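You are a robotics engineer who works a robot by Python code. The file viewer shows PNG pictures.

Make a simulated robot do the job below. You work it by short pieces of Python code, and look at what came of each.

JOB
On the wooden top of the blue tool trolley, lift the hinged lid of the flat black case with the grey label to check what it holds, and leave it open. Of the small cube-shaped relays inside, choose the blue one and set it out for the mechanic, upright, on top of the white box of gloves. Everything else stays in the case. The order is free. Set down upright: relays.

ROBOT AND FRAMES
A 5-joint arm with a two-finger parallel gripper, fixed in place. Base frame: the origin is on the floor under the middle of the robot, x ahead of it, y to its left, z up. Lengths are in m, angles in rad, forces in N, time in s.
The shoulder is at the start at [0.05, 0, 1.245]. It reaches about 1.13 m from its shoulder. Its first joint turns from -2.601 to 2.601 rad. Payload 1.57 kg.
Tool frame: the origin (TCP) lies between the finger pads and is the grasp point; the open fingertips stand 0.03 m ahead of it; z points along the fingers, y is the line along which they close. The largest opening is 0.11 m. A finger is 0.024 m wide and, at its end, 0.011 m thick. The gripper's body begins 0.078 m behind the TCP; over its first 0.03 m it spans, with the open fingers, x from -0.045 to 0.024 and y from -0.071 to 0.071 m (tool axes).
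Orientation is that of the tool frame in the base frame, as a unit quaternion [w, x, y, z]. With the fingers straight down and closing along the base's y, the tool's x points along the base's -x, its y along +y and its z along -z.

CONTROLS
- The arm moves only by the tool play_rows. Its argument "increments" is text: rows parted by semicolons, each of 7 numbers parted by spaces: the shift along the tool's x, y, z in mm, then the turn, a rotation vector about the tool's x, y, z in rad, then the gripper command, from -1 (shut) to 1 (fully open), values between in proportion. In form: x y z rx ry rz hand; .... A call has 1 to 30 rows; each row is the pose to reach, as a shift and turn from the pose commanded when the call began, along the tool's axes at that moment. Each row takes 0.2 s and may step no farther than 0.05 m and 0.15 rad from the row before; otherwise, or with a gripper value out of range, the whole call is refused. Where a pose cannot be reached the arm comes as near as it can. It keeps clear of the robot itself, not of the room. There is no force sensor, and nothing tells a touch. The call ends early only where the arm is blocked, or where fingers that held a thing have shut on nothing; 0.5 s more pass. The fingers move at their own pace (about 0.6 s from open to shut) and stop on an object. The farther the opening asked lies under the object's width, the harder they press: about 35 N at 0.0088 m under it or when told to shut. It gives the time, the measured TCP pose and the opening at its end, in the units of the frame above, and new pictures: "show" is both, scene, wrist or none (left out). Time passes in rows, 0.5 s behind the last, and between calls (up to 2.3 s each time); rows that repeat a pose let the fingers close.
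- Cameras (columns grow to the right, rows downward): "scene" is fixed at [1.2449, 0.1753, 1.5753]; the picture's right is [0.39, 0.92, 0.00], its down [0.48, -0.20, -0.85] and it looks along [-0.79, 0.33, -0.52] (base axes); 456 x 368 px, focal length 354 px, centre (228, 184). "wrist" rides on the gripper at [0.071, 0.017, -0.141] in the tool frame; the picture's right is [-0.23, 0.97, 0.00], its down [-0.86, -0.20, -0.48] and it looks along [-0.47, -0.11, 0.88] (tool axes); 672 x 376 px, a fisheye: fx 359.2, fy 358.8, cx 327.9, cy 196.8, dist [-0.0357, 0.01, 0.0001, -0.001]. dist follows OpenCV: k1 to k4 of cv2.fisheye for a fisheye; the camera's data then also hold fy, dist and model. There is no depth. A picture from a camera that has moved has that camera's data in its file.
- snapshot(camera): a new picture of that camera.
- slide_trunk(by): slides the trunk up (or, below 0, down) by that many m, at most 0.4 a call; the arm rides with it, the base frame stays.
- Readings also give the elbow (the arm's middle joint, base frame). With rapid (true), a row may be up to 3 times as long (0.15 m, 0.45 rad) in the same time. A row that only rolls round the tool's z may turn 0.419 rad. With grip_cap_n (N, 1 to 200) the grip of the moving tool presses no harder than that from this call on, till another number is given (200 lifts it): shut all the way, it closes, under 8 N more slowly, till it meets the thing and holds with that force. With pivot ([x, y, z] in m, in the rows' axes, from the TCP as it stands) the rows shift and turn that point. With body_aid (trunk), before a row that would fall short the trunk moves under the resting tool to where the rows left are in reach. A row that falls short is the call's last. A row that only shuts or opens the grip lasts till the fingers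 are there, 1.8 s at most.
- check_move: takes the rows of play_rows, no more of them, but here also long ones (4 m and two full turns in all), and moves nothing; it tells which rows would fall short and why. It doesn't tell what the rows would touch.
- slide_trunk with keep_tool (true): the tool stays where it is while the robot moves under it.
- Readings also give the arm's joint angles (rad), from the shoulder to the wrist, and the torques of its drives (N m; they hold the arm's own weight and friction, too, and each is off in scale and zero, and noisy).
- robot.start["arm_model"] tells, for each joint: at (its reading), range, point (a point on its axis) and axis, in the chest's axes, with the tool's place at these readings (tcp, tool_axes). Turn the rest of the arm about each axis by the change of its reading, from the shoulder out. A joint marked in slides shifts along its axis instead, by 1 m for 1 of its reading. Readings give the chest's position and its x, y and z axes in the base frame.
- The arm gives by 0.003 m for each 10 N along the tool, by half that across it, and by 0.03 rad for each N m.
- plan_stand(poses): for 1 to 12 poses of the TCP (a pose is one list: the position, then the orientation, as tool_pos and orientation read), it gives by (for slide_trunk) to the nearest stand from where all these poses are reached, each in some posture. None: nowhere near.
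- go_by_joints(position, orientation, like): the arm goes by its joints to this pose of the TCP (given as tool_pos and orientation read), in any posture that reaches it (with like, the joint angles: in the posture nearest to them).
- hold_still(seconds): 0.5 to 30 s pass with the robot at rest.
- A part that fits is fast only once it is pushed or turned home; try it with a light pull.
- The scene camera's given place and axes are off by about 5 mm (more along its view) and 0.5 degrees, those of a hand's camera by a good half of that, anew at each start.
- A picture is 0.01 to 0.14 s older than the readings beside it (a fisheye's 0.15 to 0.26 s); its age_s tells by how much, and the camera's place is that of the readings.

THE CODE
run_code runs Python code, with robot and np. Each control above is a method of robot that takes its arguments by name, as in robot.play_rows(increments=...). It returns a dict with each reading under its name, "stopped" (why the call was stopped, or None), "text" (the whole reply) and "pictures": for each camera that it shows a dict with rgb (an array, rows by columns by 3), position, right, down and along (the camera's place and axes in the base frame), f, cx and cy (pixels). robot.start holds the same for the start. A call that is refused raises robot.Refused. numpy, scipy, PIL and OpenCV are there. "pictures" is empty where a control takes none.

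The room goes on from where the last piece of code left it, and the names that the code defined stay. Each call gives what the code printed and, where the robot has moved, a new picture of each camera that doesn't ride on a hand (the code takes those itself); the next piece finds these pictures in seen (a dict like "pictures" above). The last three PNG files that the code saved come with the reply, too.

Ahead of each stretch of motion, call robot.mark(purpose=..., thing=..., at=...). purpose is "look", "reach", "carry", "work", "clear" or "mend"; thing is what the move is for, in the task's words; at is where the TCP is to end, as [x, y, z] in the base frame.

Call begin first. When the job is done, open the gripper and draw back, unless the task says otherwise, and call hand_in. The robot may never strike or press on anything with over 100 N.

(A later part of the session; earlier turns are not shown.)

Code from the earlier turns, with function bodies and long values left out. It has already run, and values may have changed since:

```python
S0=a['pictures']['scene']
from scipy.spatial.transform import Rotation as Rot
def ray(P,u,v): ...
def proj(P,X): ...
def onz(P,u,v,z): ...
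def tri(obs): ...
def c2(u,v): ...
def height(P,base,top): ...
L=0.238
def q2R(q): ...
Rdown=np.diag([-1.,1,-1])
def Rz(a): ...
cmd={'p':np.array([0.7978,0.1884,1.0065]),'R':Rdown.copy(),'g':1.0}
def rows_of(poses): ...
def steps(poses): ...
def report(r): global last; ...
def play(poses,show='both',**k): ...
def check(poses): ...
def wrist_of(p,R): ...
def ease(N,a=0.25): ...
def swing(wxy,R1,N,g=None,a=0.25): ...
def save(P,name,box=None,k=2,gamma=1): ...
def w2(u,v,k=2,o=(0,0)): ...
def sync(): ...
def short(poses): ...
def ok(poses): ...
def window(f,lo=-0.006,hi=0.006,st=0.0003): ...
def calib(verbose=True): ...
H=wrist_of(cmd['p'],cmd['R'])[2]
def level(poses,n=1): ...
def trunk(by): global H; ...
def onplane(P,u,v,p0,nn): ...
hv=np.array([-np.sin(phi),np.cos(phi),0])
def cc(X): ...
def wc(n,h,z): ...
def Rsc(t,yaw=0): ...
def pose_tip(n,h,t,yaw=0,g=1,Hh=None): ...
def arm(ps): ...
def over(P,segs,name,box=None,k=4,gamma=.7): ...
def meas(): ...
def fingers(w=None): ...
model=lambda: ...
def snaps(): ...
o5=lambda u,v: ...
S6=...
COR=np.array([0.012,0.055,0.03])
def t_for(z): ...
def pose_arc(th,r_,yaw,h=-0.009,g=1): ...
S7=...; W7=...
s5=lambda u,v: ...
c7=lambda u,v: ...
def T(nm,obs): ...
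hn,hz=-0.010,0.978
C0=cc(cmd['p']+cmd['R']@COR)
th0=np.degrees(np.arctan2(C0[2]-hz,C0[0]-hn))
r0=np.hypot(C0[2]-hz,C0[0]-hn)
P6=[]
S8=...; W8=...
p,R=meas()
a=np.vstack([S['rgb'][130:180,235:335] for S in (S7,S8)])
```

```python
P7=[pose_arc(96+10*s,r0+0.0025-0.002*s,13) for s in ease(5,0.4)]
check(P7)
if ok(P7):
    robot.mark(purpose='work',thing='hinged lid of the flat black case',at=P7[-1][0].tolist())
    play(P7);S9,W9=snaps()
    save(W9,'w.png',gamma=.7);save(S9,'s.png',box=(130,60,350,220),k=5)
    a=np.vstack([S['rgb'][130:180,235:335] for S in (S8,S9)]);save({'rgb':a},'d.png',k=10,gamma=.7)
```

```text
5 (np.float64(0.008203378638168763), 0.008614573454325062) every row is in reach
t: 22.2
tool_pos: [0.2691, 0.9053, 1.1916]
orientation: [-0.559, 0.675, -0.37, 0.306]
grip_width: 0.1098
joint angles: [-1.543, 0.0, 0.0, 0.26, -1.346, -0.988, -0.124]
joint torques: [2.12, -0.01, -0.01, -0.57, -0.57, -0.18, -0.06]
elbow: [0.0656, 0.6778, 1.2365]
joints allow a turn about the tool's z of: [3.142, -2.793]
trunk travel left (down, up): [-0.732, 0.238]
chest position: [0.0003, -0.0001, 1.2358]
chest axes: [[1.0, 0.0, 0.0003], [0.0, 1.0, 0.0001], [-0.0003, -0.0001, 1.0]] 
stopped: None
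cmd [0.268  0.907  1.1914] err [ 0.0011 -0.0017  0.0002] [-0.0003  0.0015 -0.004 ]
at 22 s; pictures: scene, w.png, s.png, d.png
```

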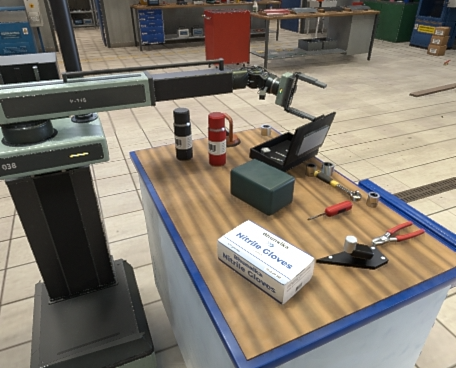

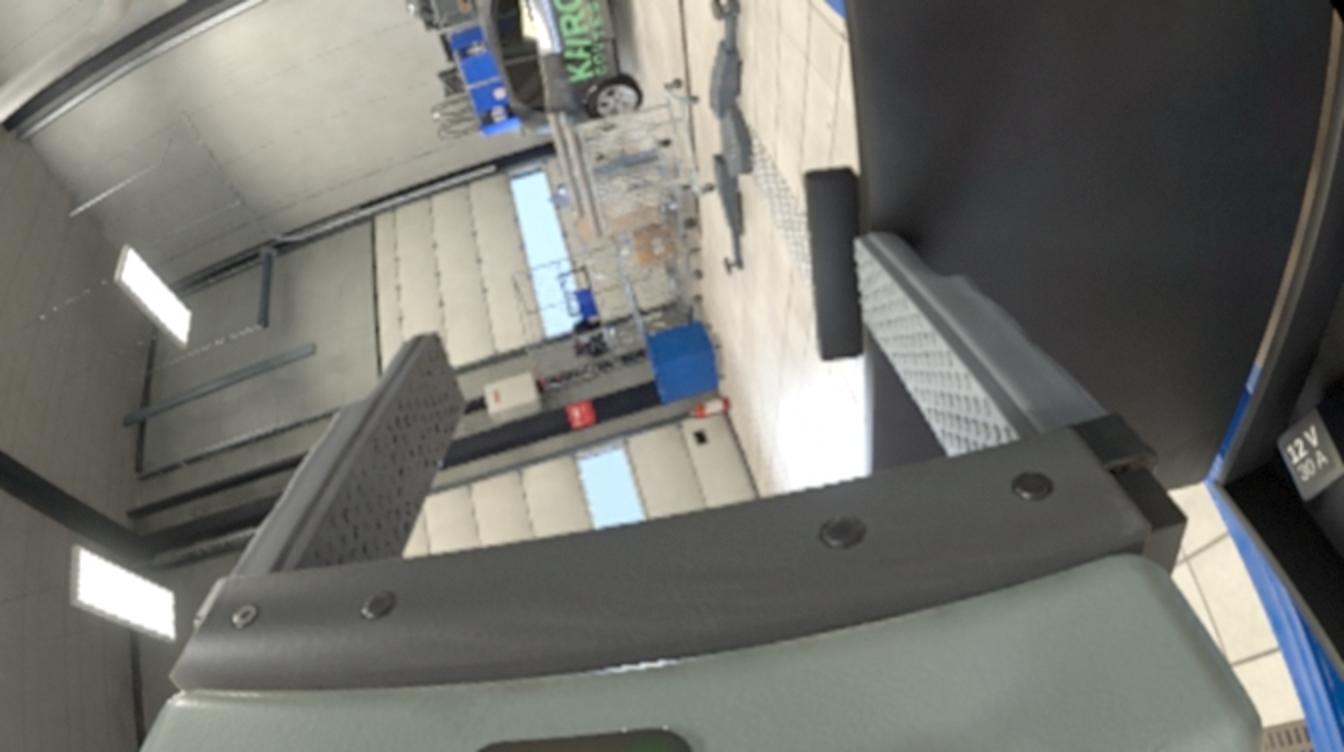

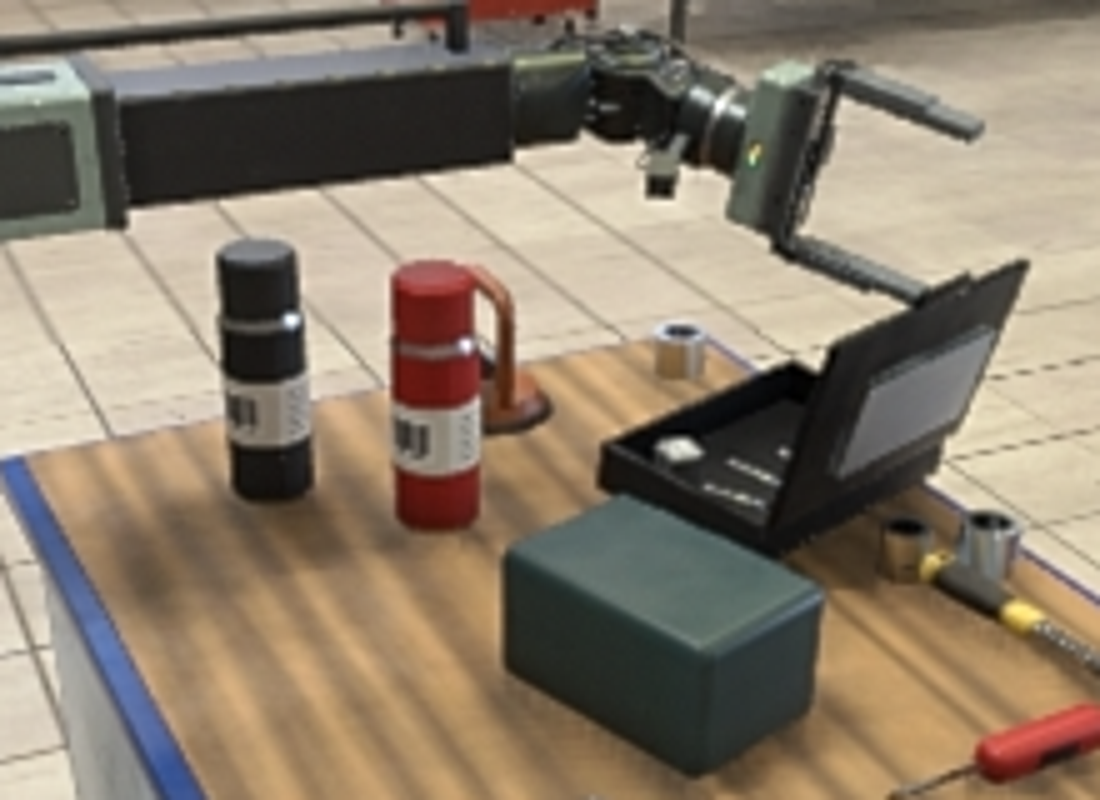

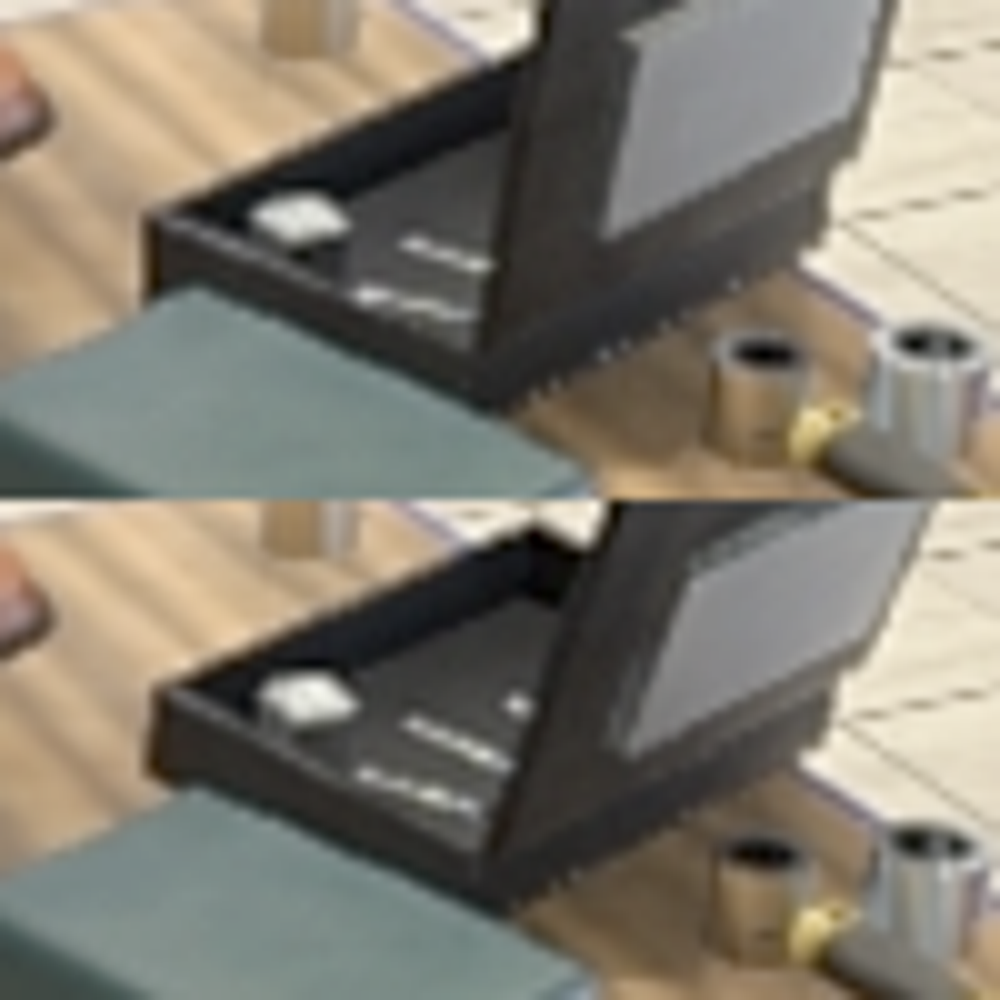

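```python
P8=[pose_arc(th,np.interp(th,[96,106],[r0+0.0035,r0+0.0005]),13) for th in (105.3,104.3,103.3,102.3,101.3,100.3,99,96.5,93,90,88.5)]
check(P8)
if ok(P8):
    robot.mark(purpose='clear',thing='hinged lid of the flat black case',at=P8[-1][0].tolist())
    play(P8);S10,W10=snaps()
    save(W10,'w.png',gamma=.7);save(S10,'s.png',box=(130,60,350,220),k=5)
    a=np.vstack([S['rgb'][130:180,235:335] for S in (S8,S10)]);save({'rgb':a},'d.png',k=10,gamma=.7)
```

```text
11 (np.float64(0.010162156273409497), 0.006636838028730715) every row is in reach
t: 24.9
tool_pos: [0.2223, 0.8884, 1.2]
orientation: [-0.573, 0.666, -0.363, 0.31]
grip_width: 0.1099
joint angles: [-1.604, 0.0, 0.0, 0.241, -1.393, -1.037, -0.087]
joint torques: [-0.12, -0.02, -0.02, -0.44, -0.98, 0.07, -0.07]
elbow: [0.0274, 0.6622, 1.2385]
joints allow a turn about the tool's z of: [2.967, -2.793]
trunk travel left (down, up): [-0.732, 0.238]
chest position: [0.0006, 0.0001, 1.2358]
chest axes: [[1.0, 0.0, 0.0001], [0.0, 1.0, -0.0001], [-0.0001, 0.0001, 1.0]] 
stopped: None
cmd [0.2207 0.8895 1.1998] err [ 0.0016 -0.0011  0.0002] [0.002  0.0026 0.0029]
at 25 s; pictures: scene, w.png, s.png, d.png
```

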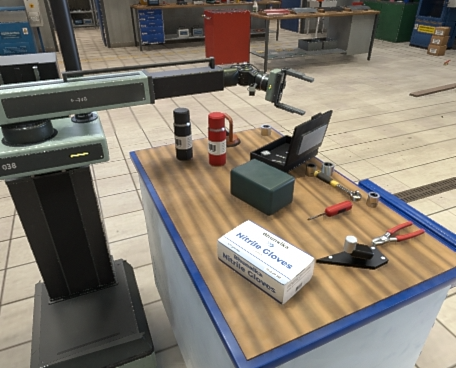

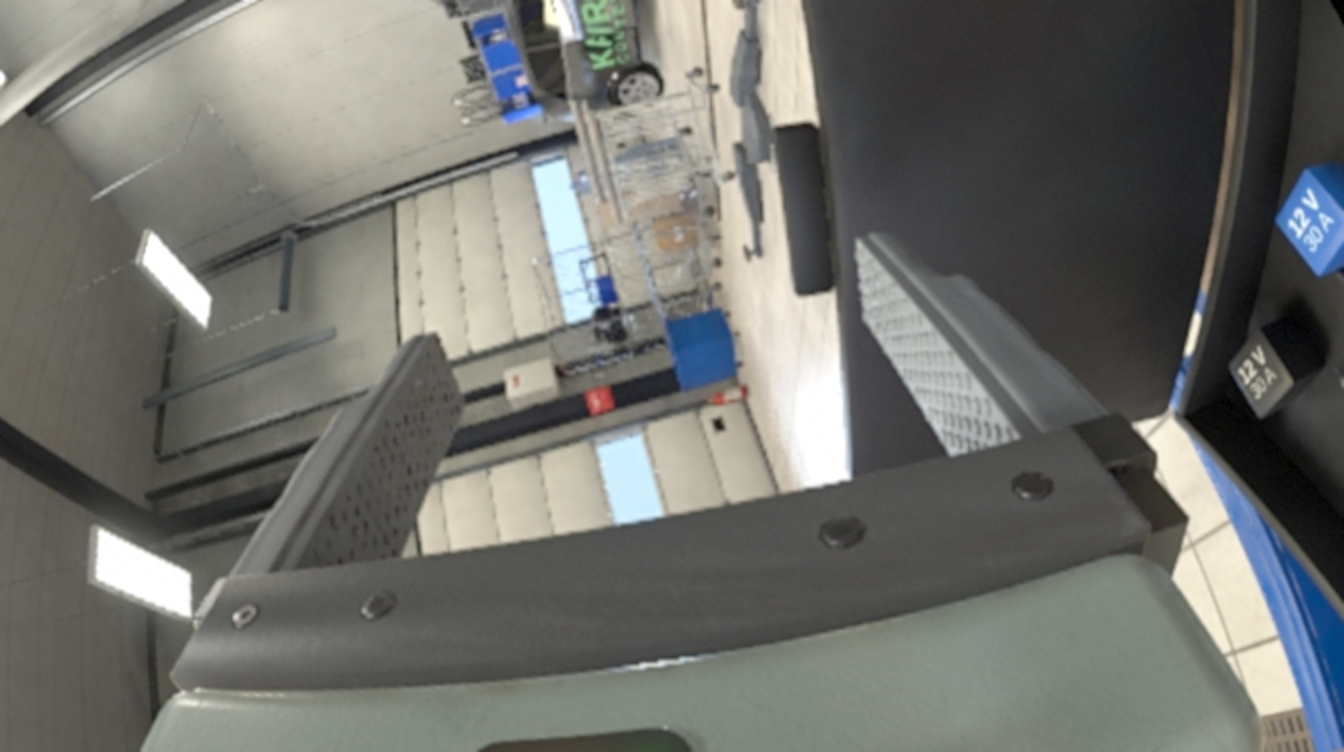

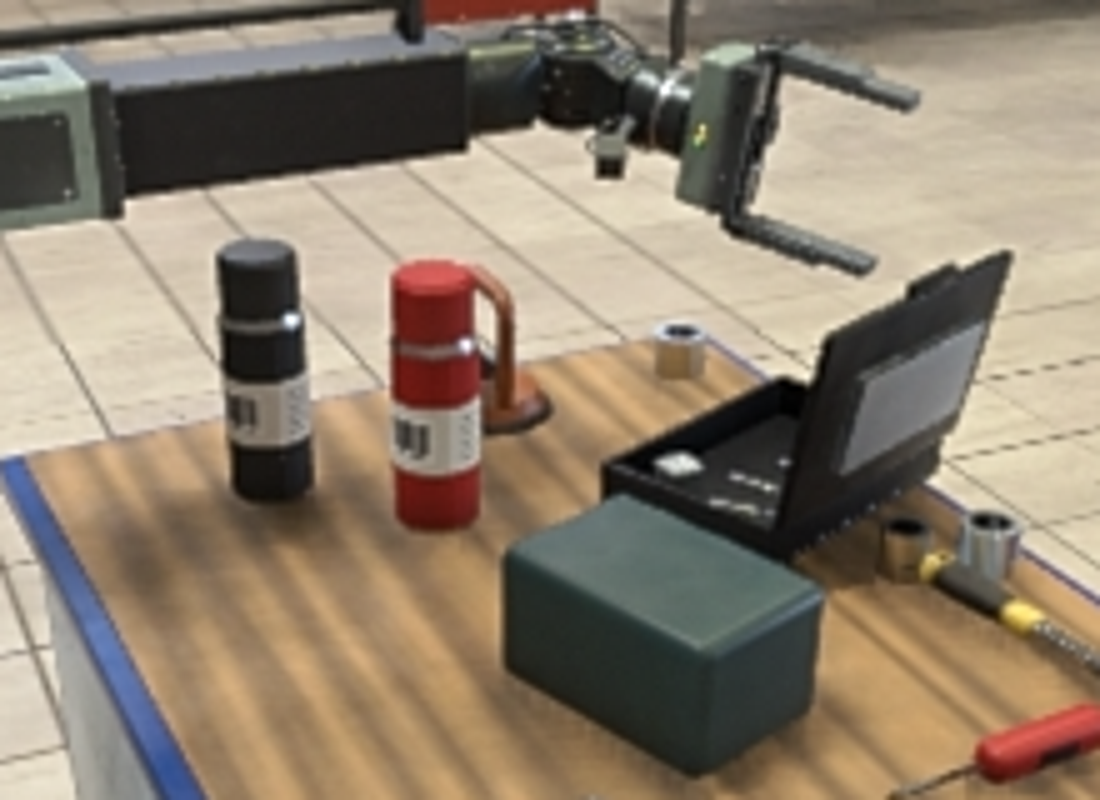

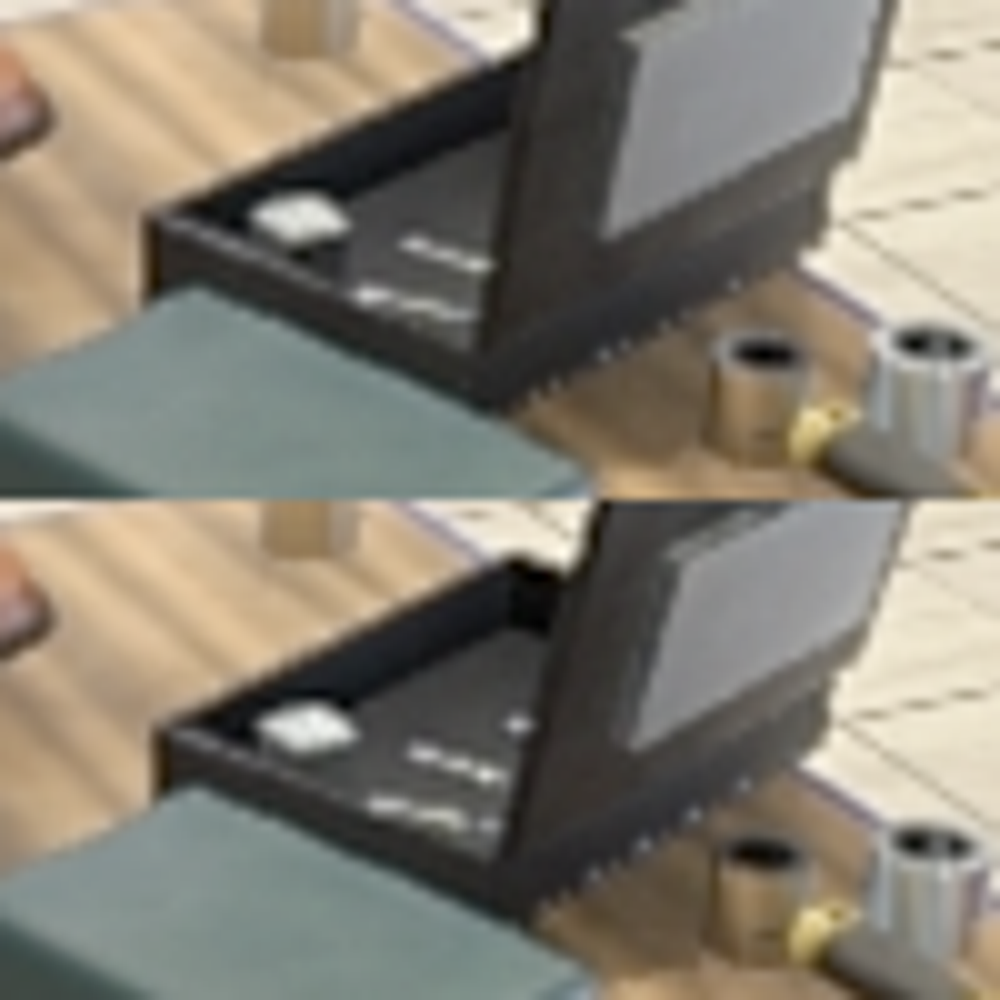

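```python
B=[onz(W10,*w2(u,v),.970) for u,v in [(1307,168),(1275,222),(1318,277)]];print(B,(B[0]+B[2])/2,np.linalg.norm(B[0]-B[1]),np.linalg.norm(B[2]-B[1]))
print('back rim',[cc(onz(W10,*w2(u,v),.976)) for u,v in [(1246,5),(1228,200),(1181,408)]])
BC=(B[0]+B[2])/2
def Rg(yaw,tilt): return Rz(np.radians(yaw))@Rot.from_rotvec([0,-np.radians(tilt),0]).as_matrix()@Rdown
def gcmd(w): return w/0.11*2-1
def hand_pts(p,R,g):
    w=(g+1)/2*.11/2;v=[]
    for s in (1,-1):
        for x in (-.012,.012):
            v+=[(x,s*w,.03),(x,s*(w+.011),.03),(x,s*(w+.02),-.01),(x,s*(w+.024),-.078)]
        for x in (-.045,.024): v+=[(x,s*.071,-.078),(x,s*.071,-.12)]
    v+=[(.1,.0,-.14),(.1,.04,-.14)]
    return np.array([cc(p+R@np.array(a)) for a in v])
def lid_clear(ps):
    X=hand_pts(*ps);a=np.array([-0.014,0.978]);d=np.array([np.cos(np.radians(100)),np.sin(np.radians(100))])
    q=X[:,[0,2]]-a;s=np.clip(q@d,0,.172);dh=np.maximum(0,np.abs(X[:,1])-.12)
    return np.hypot(np.linalg.norm(q-s[:,None]*d,axis=1),dh).min().round(3),X[:,2].min().round(3)
RG=Rg(3,13);print(RG[:,2])
G=np.r_[BC[:2],0.957]-0.022*RG[:,2];print('grasp',G,arm((G,RG)),wrist_of(G,RG),lid_clear((G,RG,gcmd(.05))))
up=0.07
P9=level(swing(wrist_of(G,RG),RG,20,a=0.2))
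P9=[(p,R,1+(gcmd(.05)-1)*min(1,(i+1)/12)) for i,(p,R,g) in enumerate(P9)]
print([tuple(map(float,lid_clear((p+[0,0,up],R,g)))) for p,R,g in P9]);check(P9)
```

```text
[array([0.2267, 0.8747, 0.97  ]), array([0.2255, 0.9024, 0.97  ]), array([0.1989, 0.9005, 0.97  ])] [0.2128 0.8876 0.97  ] 0.027720763001837383 0.02667485781486255
back rim [array([-0.0166, -0.0656,  0.976 ]), array([-0.0118,  0.0098,  0.976 ]), array([-0.0042,  0.1106,  0.976 ])]
[ 0.2246  0.0118 -0.9744]
grasp [0.2078 0.8873 0.9784] (np.float64(83.27), np.float64(0.8907)) [0.1544 0.8845 1.2103] (np.float64(0.014), np.float64(0.947))
[(0.065, 1.198), (0.059, 1.194), (0.05, 1.188), (0.04, 1.177), (0.03, 1.166), (0.023, 1.154), (0.016, 1.143), (0.012, 1.131), (0.01, 1.119), (0.01, 1.107), (0.003, 1.096), (0.006, 1.085), (0.012, 1.074), (0.018, 1.065), (0.023, 1.057), (0.025, 1.05), (0.027, 1.046), (0.028, 1.043), (0.028, 1.042), (0.028, 1.042)]
20 (np.float64(0.018089585785164237), 0.1300882741009182) every row is in reach
at 25 s; pictures: scene
```

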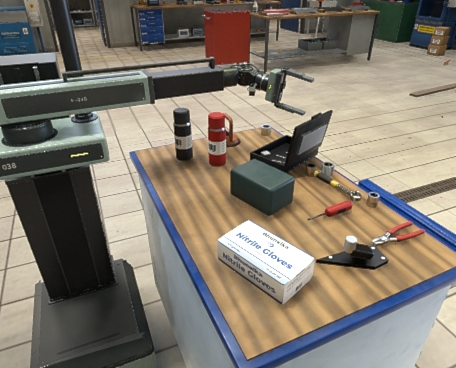

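```python
up=0.04
w0=wrist_of(cmd['p'],cmd['R']);w1=wrist_of(G,RG);w1[2]=w0[2]=H
rv=Rot.from_matrix(cmd['R'].T@RG).as_rotvec();P9=[]
for i,s in enumerate(ease(20,0.22)):
    R=cmd['R']@Rot.from_rotvec(s*rv).as_matrix();w=w0+(w1-w0)*np.array([s**3,s**1.3,0])
    P9.append((w+L*R[:,2],R,1+(gcmd(.05)-1)*min(1,(i+1)/10)))
cl=[tuple(map(float,lid_clear((p+[0,0,up],R,g)))) for p,R,g in P9];print(cl);check(P9)
cl2=[float(lid_clear((p+[0,0,up],R,P9[max(0,i-4)][2]))[0]) for i,(p,R,g) in enumerate(P9)];print(cl2)
if min(cl2)>0.018 and ok(P9):
    robot.mark(purpose='reach',thing='blue relay',at=G.tolist())
    trunk(up);P9=[(p+[0,0,up],R,g) for p,R,g in P9]
    if ok(P9):
        play(P9);S11,W11=snaps()
        save(W11,'w.png',gamma=.7);save(S11,'s.png',box=(130,60,350,220),k=5)
    else: check(P9)
```

```text
[(0.046, 1.169), (0.045, 1.167), (0.043, 1.162), (0.043, 1.154), (0.042, 1.143), (0.041, 1.132), (0.042, 1.121), (0.039, 1.109), (0.034, 1.096), (0.037, 1.084), (0.04, 1.071), (0.044, 1.058), (0.048, 1.047), (0.05, 1.037), (0.049, 1.028), (0.044, 1.021), (0.038, 1.016), (0.031, 1.013), (0.025, 1.012), (0.023, 1.012)]
20 (np.float64(0.016300714458949827), 0.13229820805878797) every row is in reach
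[0.046, 0.044, 0.043, 0.043, 0.043, 0.043, 0.044, 0.042, 0.034, 0.035, 0.039, 0.043, 0.047, 0.05, 0.049, 0.044, 0.038, 0.031, 0.025, 0.023]
t: 25.9
tool_pos: [0.2218, 0.8888, 1.2405]
orientation: [-0.573, 0.666, -0.363, 0.31]
grip_width: 0.1099
joint angles: [-1.604, 0.0, 0.0, 0.241, -1.393, -1.037, -0.087]
joint torques: [-0.17, -0.04, -0.01, 0.01, -1.16, 0.14, 0.02]
elbow: [0.0302, 0.6609, 1.2818]
trunk travel left (down, up): [-0.772, 0.198]
chest position: [-0.0002, 0.0001, 1.2768]
chest axes: [[1.0, 0.0, 0.0001], [0.0, 1.0, -0.0001], [-0.0001, 0.0001, 1.0]] 
stopped: None
cmd [0.2207 0.8895 1.2398] err [ 0.0011 -0.0007  0.0007] [0.002  0.0026 0.0029]
t: 30.2
tool_pos: [0.2076, 0.8865, 1.0448]
orientation: [0.114, -0.027, 0.993, 0.002]
grip_width: 0.0498
joint angles: [-1.454, 0.0, 0.0, 0.37, -0.227, -1.534, 1.405]
joint torques: [0.27, -0.04, 0.02, -0.23, -0.18, 0.12, 0.0]
elbow: [0.1402, 0.7836, 1.2788]
joints allow a turn about the tool's z of: [1.571, -4.363]
trunk travel left (down, up): [-0.772, 0.198]
chest position: [-0.0001, -0.0001, 1.2768]
chest axes: [[1.0, 0.0, 0.0], [0.0, 1.0, 0.0], [0.0, 0.0, 1.0]] 
stopped: None
cmd [0.2078 0.8873 1.0436] err [-0.0002 -0.0008  0.0012] [-0.0021 -0.0018  0.0018]
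at 30 s; pictures: scene, w.png, s.png
```

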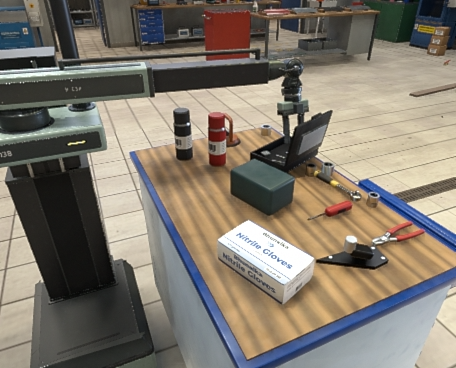

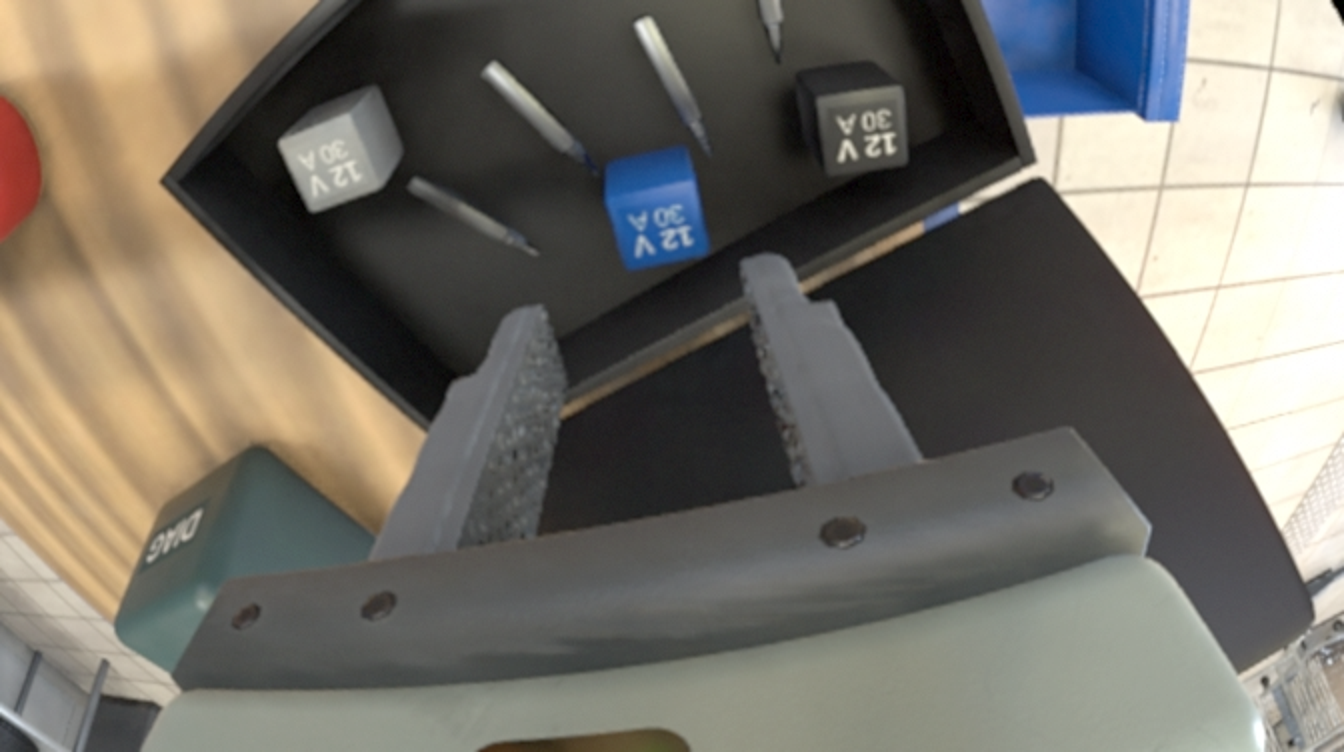

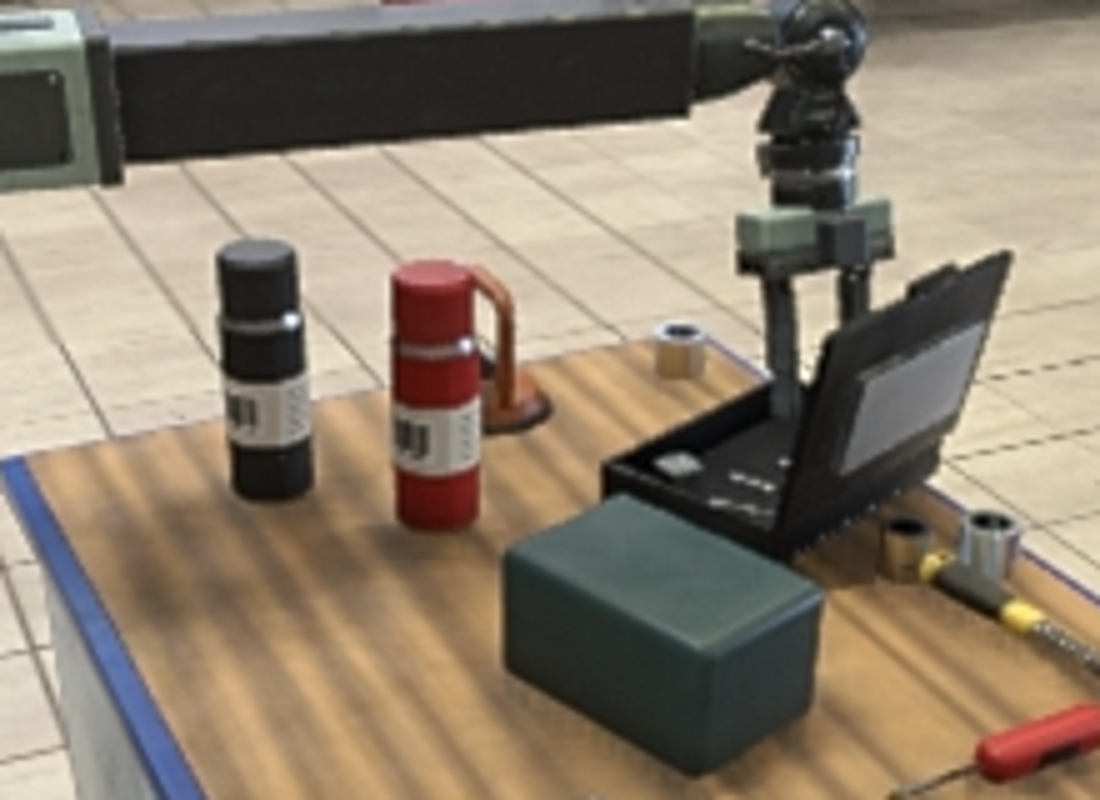

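```python
save(W11,'c.png',box=(280,55,400,165),k=9,gamma=.6)
T('b0',[(W10,*w2(1307,168)),(W11,*w2(627,271))])
T('b1',[(W10,*w2(1275,222)),(W11,*w2(711,254))])
T('b2',[(W10,*w2(1318,277)),(W11,*w2(697,182))])
T('k',[(W10,*w2(1229,364)),(W11,*w2(909,164))])
T('k',[(W10,*w2(1260,419)),(W11,*w2(904,86))])
T('rim corner',[(W10,*w2(1177,412)),(W11,*w2(1036,162))])
for z in (.968,.970,.972):
    B=np.array([onz(W11,*w2(u,v),z) for u,v in [(627,271),(711,254),(697,182),(605,199)]]);print(z,B.mean(0),[np.linalg.norm(B[i]-B[i-1]).round(4) for i in range(4)],np.degrees(np.arctan2(*(B[1]-B[0]+B[2]-B[3])[[1,0]])))
B=np.array([onz(W11,*w2(u,v),.970) for u,v in [(627,271),(711,254),(697,182),(605,199)]])
print('base',onplane(W11,*w2(647,153),B[2],np.array([1,0.05,0])))
print('back rim inner',[cc(onz(W11,*w2(u,v),.976)) for u,v in [(570,392),(735,298),(1020,155)]])
print('bits',[onz(W11,*w2(u,v),.943) for u,v in [(600,176),(711,155),(537,254)]])
print(hand_pts(G,RG,gcmd(.05))[:8])
```

```text
b0 [0.228  0.8769 0.9652] [ 0.0152 -0.0164  0.9652] [array([0.5, 0.2]), array([0.3, 0.5])]
b1 [0.2268 0.9052 0.9653] [0.0068 0.0106 0.9653] [array([0.4, 0.1]), array([0.3, 0.4])]
b2 [0.2003 0.9042 0.9641] [0.0321 0.0187 0.9641] [array([0., 0.]), array([0., 0.])]
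k [0.2052 0.9749 0.9609] [0.0035 0.0836 0.9609] [array([-0., -0.]), array([ 0., -0.])]
k [0.1769 0.9731 0.9624] [0.0307 0.0914 0.9624] [array([-0.,  0.]), array([ 0., -0.])]
rim corner [0.2079 1.0242 0.961 ] [-0.0157  0.129   0.961 ] [array([-0.5, -0.2]), array([-0.4, -0.7])]
0.968 [0.212  0.8904 0.968 ] [np.float64(0.0272), np.float64(0.0279), np.float64(0.0264), np.float64(0.0286)] 91.37669738657476
0.97 [0.2109 0.8905 0.97  ] [np.float64(0.0269), np.float64(0.0276), np.float64(0.0262), np.float64(0.0283)] 91.37669738657475
0.972 [0.2098 0.8906 0.972 ] [np.float64(0.0267), np.float64(0.0273), np.float64(0.0259), np.float64(0.028)] 91.3766973865747
base [0.1982 0.8898 0.938 ]
back rim inner [array([-0.0109, -0.0562,  0.976 ]), array([-0.0055,  0.0116,  0.976 ]), array([-0.0013,  0.118 ,  0.976 ])]
bits [array([0.2014, 0.8729, 0.943 ]), array([0.2008, 0.9111, 0.943 ]), array([0.2269, 0.8441, 0.943 ])]
[[0.0058 0.0189 0.9519]
 [0.0026 0.0294 0.9519]
 [0.0086 0.0406 0.9909]
 [0.0221 0.0488 1.0571]
 [0.0282 0.0256 0.9465]
 [0.025  0.0361 0.9465]
 [0.031  0.0474 0.9855]
 [0.0445 0.0556 1.0517]]
at 30 s; pictures: c.png
```

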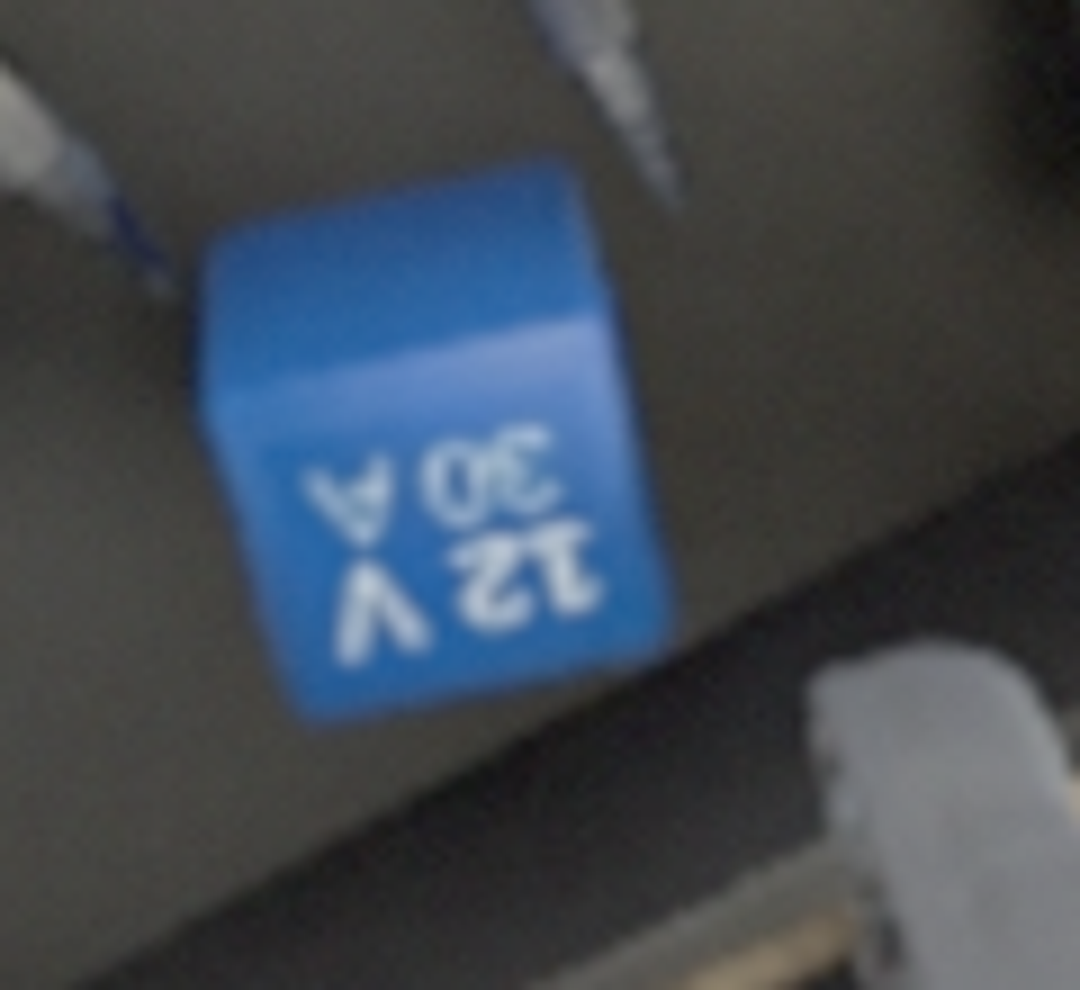

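```python
robot.mark(purpose='reach',thing='blue relay',at=[0.207,0.890,0.980])
trunk(-0.0635)
S12,W12=snaps()
save(W12,'w.png',gamma=.7)
B=np.array([onz(W11,*w2(u,v),.968) for u,v in [(627,271),(711,254),(697,182),(605,199)]])
over(W12,[list(B)+[B[0]]]+fingers(),'o.png',box=(230,80,430,240),k=6,gamma=.6)
```

```text
t: 31.5
tool_pos: [0.2079, 0.8865, 0.9807]
orientation: [0.115, -0.027, 0.993, 0.003]
grip_width: 0.0498
joint angles: [-1.454, 0.0, 0.0, 0.37, -0.227, -1.532, 1.403]
joint torques: [0.07, -0.06, -0.03, -0.2, -0.23, 0.06, -0.03]
elbow: [0.1436, 0.7812, 1.2129]
trunk travel left (down, up): [-0.708, 0.262]
chest position: [-0.0, 0.001, 1.2127]
chest axes: [[1.0, 0.0, 0.0001], [0.0, 1.0, -0.0001], [-0.0001, 0.0001, 1.0]] 
stopped: None
cmd [0.2078 0.8873 0.9801] err [ 0.0001 -0.0008  0.0006] [-0.0001 -0.0037  0.002 ]
at 32 s; pictures: scene, w.png, o.png
```

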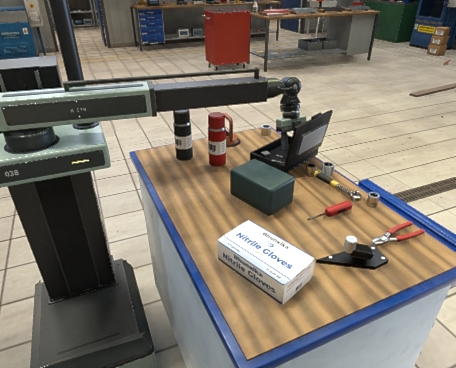

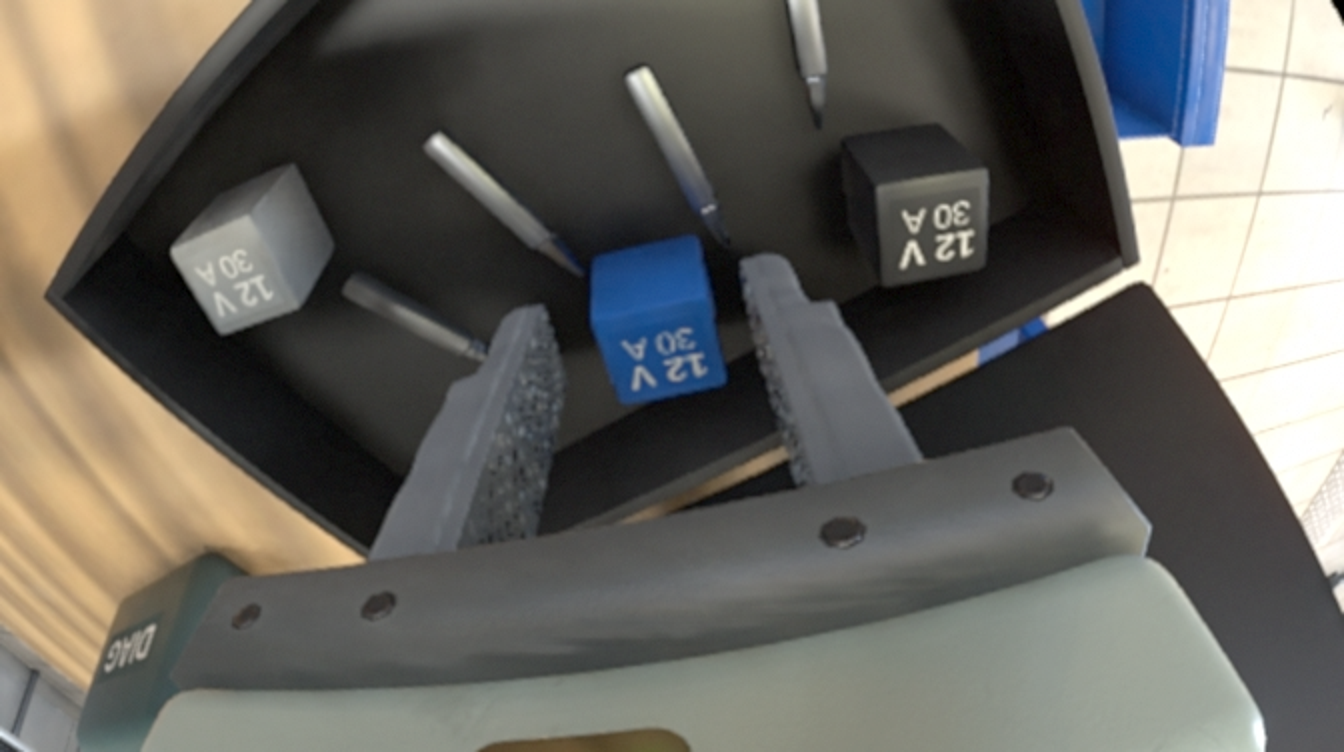

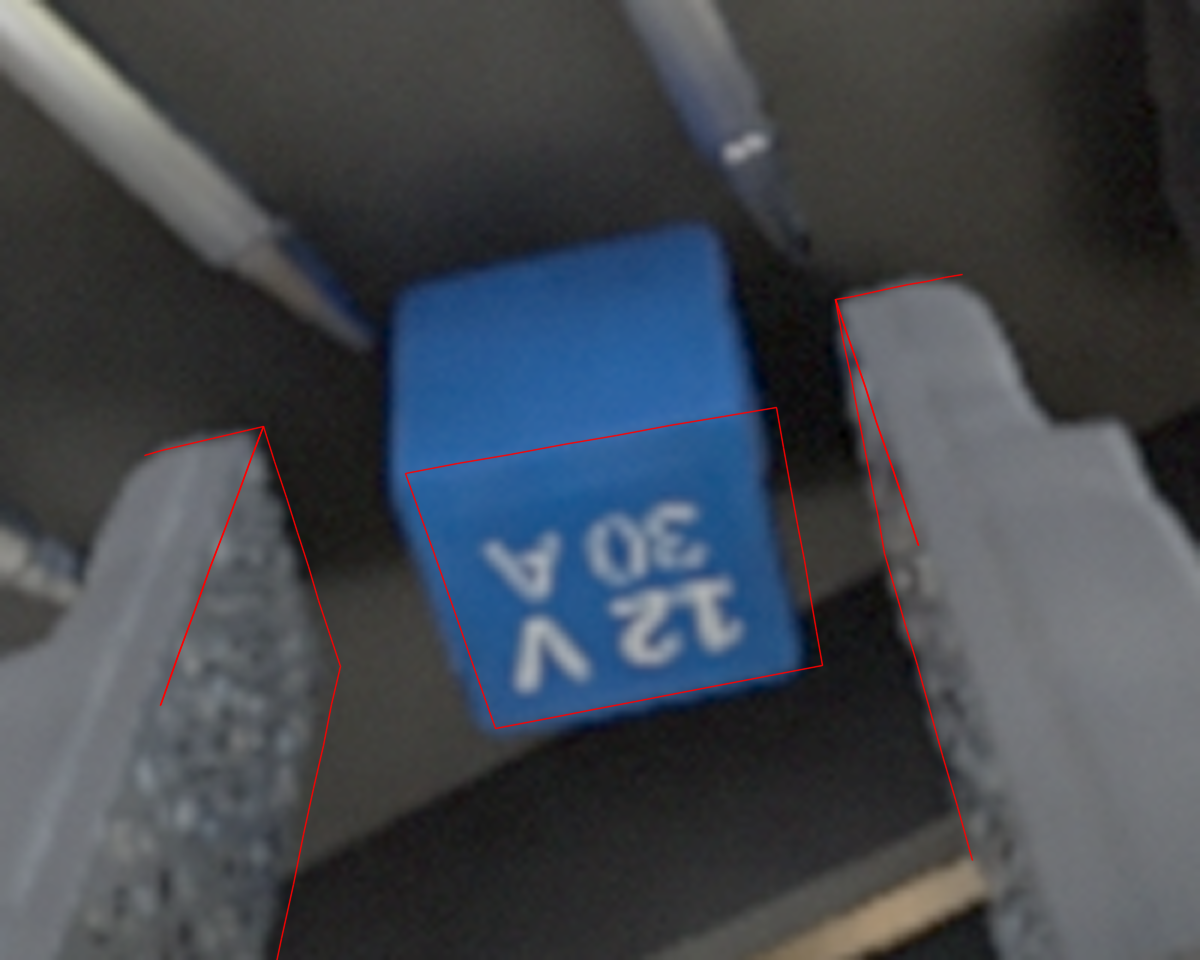

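```python
pg=cmd['p']+np.array([0,0.0024,0])
P10=[(pg,RG,gcmd(.042)),(pg,RG,-1),(pg,RG,-1)]
check(P10)
r=play(P10,show='wrist',grip_cap_n=15)
W13=robot.snapshot(camera='wrist')['pictures']['wrist'];Zg=last['tool_pos'][2];Zgc=cmd['p'][2]
save(W13,'c.png',box=(230,80,430,240),k=4,gamma=.6)
if 0.023<r['grip_width']<0.031:
    robot.mark(purpose='carry',thing='blue relay',at=[0.675,0.513,1.04])
    trunk(0.125);S14,W14=snaps()
    save(W14,'w.png',gamma=.7);save(S14,'s.png',box=(130,30,350,220),k=5)
```

```text
3 (np.float64(0.0023999999999999577), 1.0553491418038884e-16) every row is in reach
t: 33.4
tool_pos: [0.2075, 0.8883, 0.9804]
orientation: [0.114, -0.026, 0.993, 0.003]
grip_width: 0.027
joint angles: [-1.454, 0.0, 0.0, 0.372, -0.225, -1.534, 1.408]
joint torques: [-0.04, -0.06, -0.01, -0.15, -0.22, 0.08, 0.0]
elbow: [0.1432, 0.7867, 1.2137]
joints allow a turn about the tool's z of: [1.571, -4.363]
trunk travel left (down, up): [-0.708, 0.262]
chest position: [-0.0, 0.001, 1.2127]
chest axes: [[1.0, 0.0, 0.0001], [0.0, 1.0, -0.0001], [-0.0001, 0.0001, 1.0]] 
stopped: None
cmd [0.2078 0.8897 0.9801] err [-0.0003 -0.0014  0.0003] [ 0.0001 -0.0017 -0.    ]
t: 35.4
tool_pos: [0.2081, 0.8889, 1.1047]
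orientation: [0.114, -0.026, 0.993, 0.003]
grip_width: 0.027
joint angles: [-1.454, 0.0, 0.0, 0.374, -0.227, -1.534, 1.408]
joint torques: [-0.4, -0.05, 0.0, -0.16, -0.33, 0.0, 0.03]
elbow: [0.1416, 0.7846, 1.3388]
trunk travel left (down, up): [-0.833, 0.137]
chest position: [-0.0016, 0.0002, 1.3382]
chest axes: [[1.0, 0.0, 0.0001], [0.0, 1.0, -0.0001], [-0.0001, 0.0001, 1.0]] 
stopped: None
cmd [0.2078 0.8897 1.1051] err [ 0.0003 -0.0008 -0.0004] [ 0.0001 -0.0017 -0.    ]
at 35 s; pictures: scene, c.png, w.png, s.png
```

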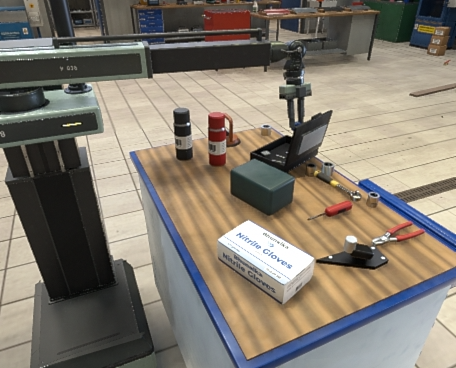

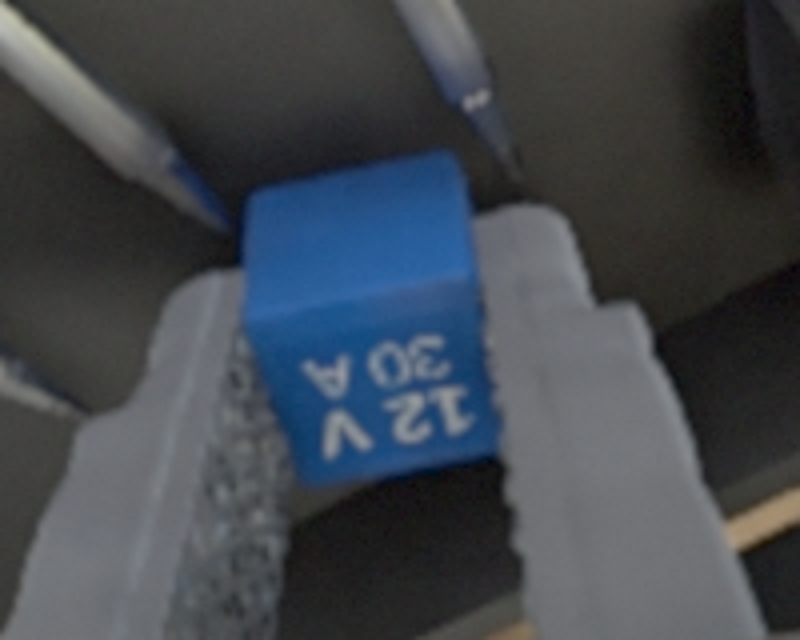

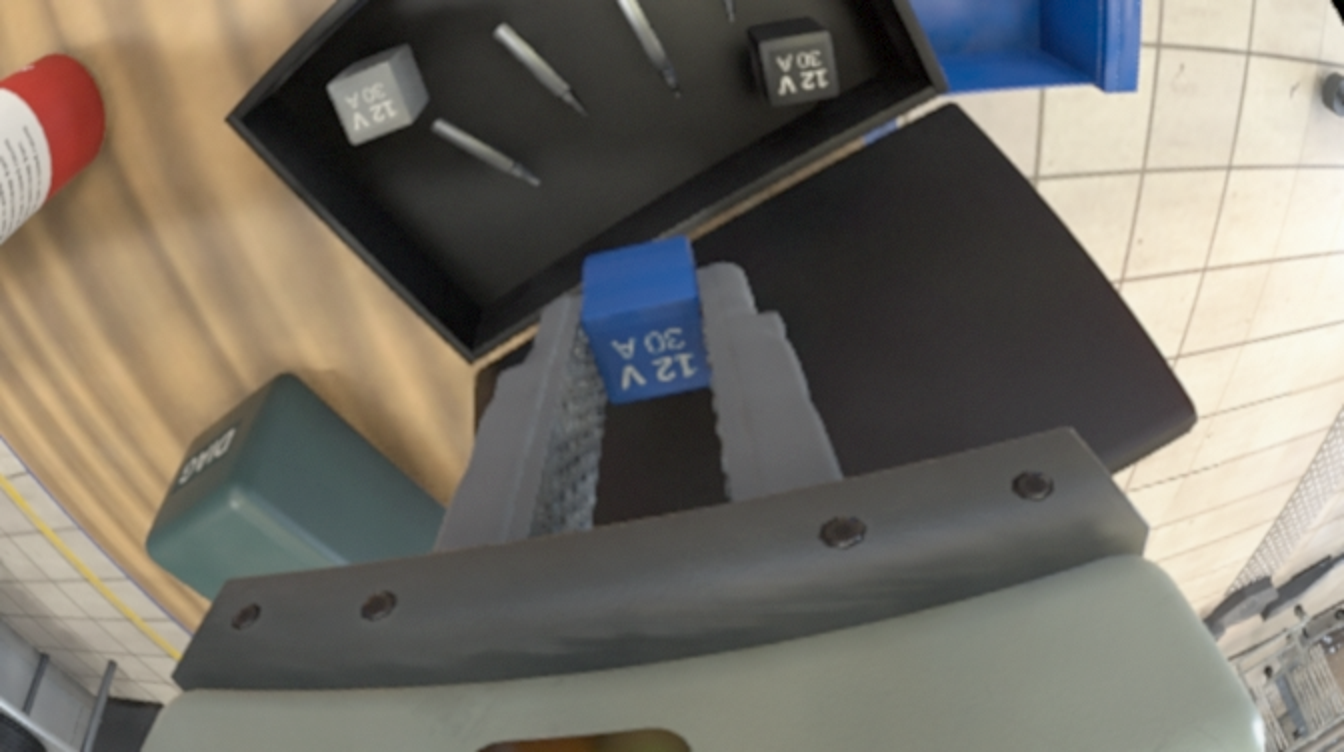

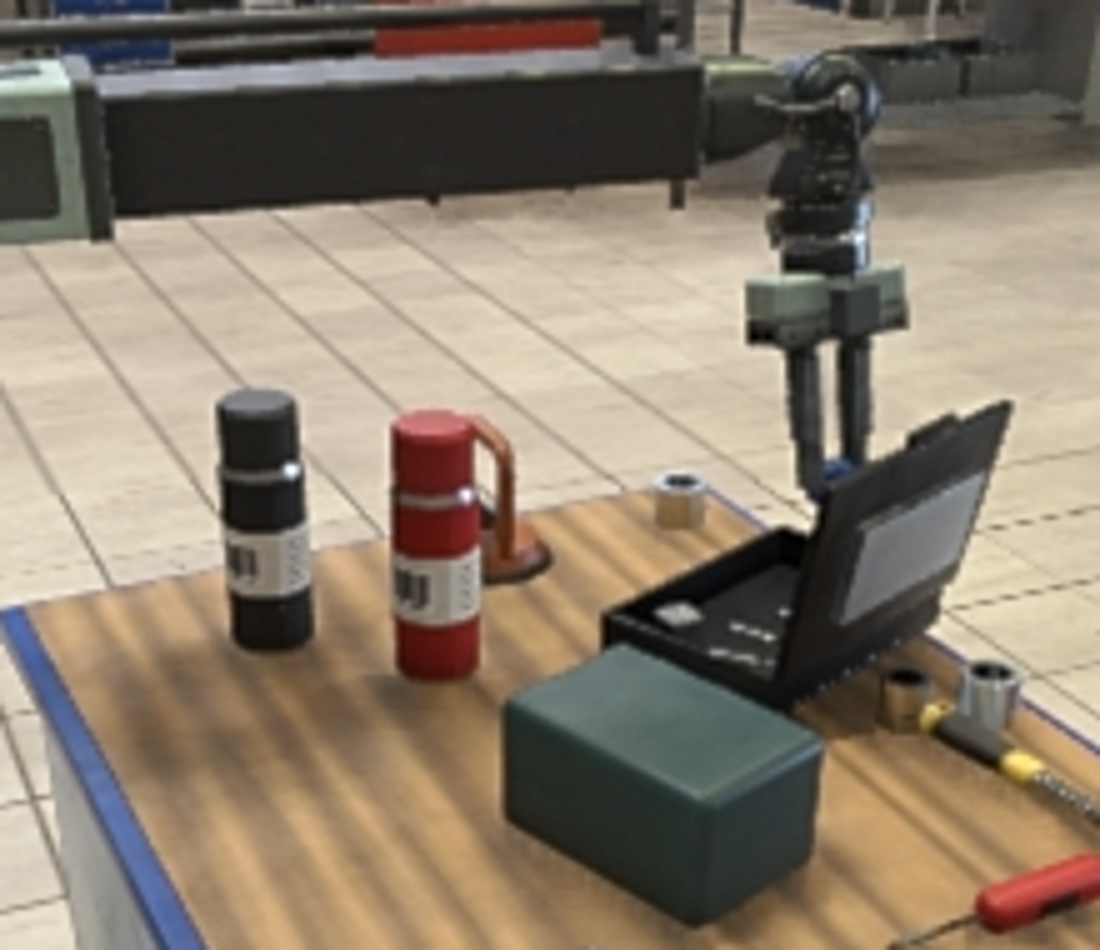

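```python
GB=np.array([onz(S0,*w2(u,v,3),0.998) for u,v in [(653,717),(746,660),(943,775),(851,853)]]);GC=GB.mean(0);print(GB,GC)
rel=RG.T@(np.array([0.212,0.8897,0.953])-np.array([cmd['p'][0],cmd['p'][1],Zgc]))
RP=Rg(-35,13);tg=GC-RP@rel;tg[2]=cmd['p'][2]
cp=np.array([cmd['p'][:2],[0.215,0.68],[0.33,0.63],tg[:2]])
u=np.linspace(0,1,400)[:,None];cv=(1-u)**3*cp[0]+3*u*(1-u)**2*cp[1]+3*u**2*(1-u)*cp[2]+u**3*cp[3]
al=np.r_[0,np.cumsum(np.linalg.norm(np.diff(cv,axis=0),axis=1))];print(al[-1]);al/=al[-1]
P11=level([(np.array([np.interp(s,al,cv[:,0]),np.interp(s,al,cv[:,1]),tg[2]]),Rg(3-38*np.clip((s-.2)/.8,0,1),13),-1) for s in ease(25,0.25)])
print([float(lid_clear((p,R,gcmd(.028)))[0]) for p,R,g in P11]);print(min(np.linalg.norm(p[:2]-[0.105,0.615]) for p,R,g in P11));check(P11)
print(np.array(window(lambda x:ok([(p+[0,0,x*min(1,(i+1)/15)],R,g) for i,(p,R,g) in enumerate(P11)])))*1000)
```

```text
[[0.6013 0.4186 0.998 ]
 [0.5606 0.5243 0.998 ]
 [0.754  0.6013 0.998 ]
 [0.7955 0.4942 0.998 ]] [0.6778 0.5096 0.998 ]
0.6506202871952576
[0.037, 0.041, 0.045, 0.051, 0.054, 0.055, 0.052, 0.055, 0.057, 0.075, 0.076, 0.089, 0.11, 0.136, 0.146, 0.159, 0.177, 0.199, 0.225, 0.252, 0.278, 0.301, 0.32, 0.331, 0.335]
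0.18654097754544913
25 (np.float64(0.031771970795608846), 0.040484513787651645) every row is in reach
[-3.2813  0.2812]
at 35 s; pictures: scene
```

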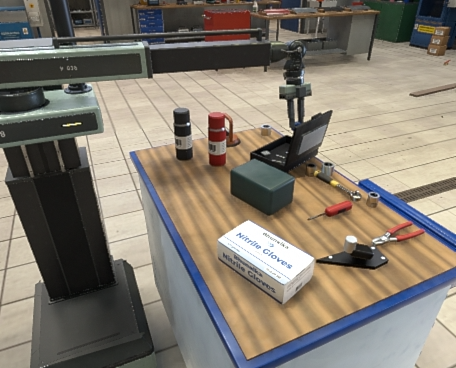

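```python
sv=ease(25,0.25)
rp=lambda x:[(p+[0,0,x*s],R,g) for s,(p,R,g) in zip(sv,P11)]
wd=window(lambda x:ok(rp(x)));print(np.array(wd)*1000)
P12=rp(np.mean(wd))
if ok(P12):
    robot.mark(purpose='carry',thing='blue relay',at=[float(tg[0]),float(tg[1]),1.04])
    play(P12);S15,W15=snaps()
    save(W15,'w.png',gamma=1.3);save(S15,'s.png',box=(170,130,350,320),k=6)
```

```text
[-3.5938  0.4062]
t: 39.5
tool_pos: [0.5226, 0.5627, 1.1047]
orientation: [0.111, 0.201, 0.973, -0.023]
grip_width: 0.027
joint angles: [-0.944, 0.0, 0.0, 0.202, -0.22, -1.522, 1.356]
joint torques: [0.07, -0.02, 0.01, -0.23, -0.35, 0.02, 0.02]
elbow: [0.4135, 0.5051, 1.3395]
out of reach, approached as far as the arm can: row 18 (row 18: the arm can't take that pose from this posture; short by 0.011 m and 0.017 rad)
joints allow a turn about the tool's z of: [1.571, -4.363]
trunk travel left (down, up): [-0.833, 0.137]
chest position: [-0.0018, 0.0003, 1.3383]
chest axes: [[1.0, 0.0, 0.0002], [0.0, 1.0, -0.0002], [-0.0002, 0.0002, 1.0]] 
stopped: None
cmd [0.6746 0.5122 1.1035] err [-0.152   0.0505  0.0012] [-0.0003 -0.0002  0.2034]
at 39 s; pictures: scene, w.png, s.png
```

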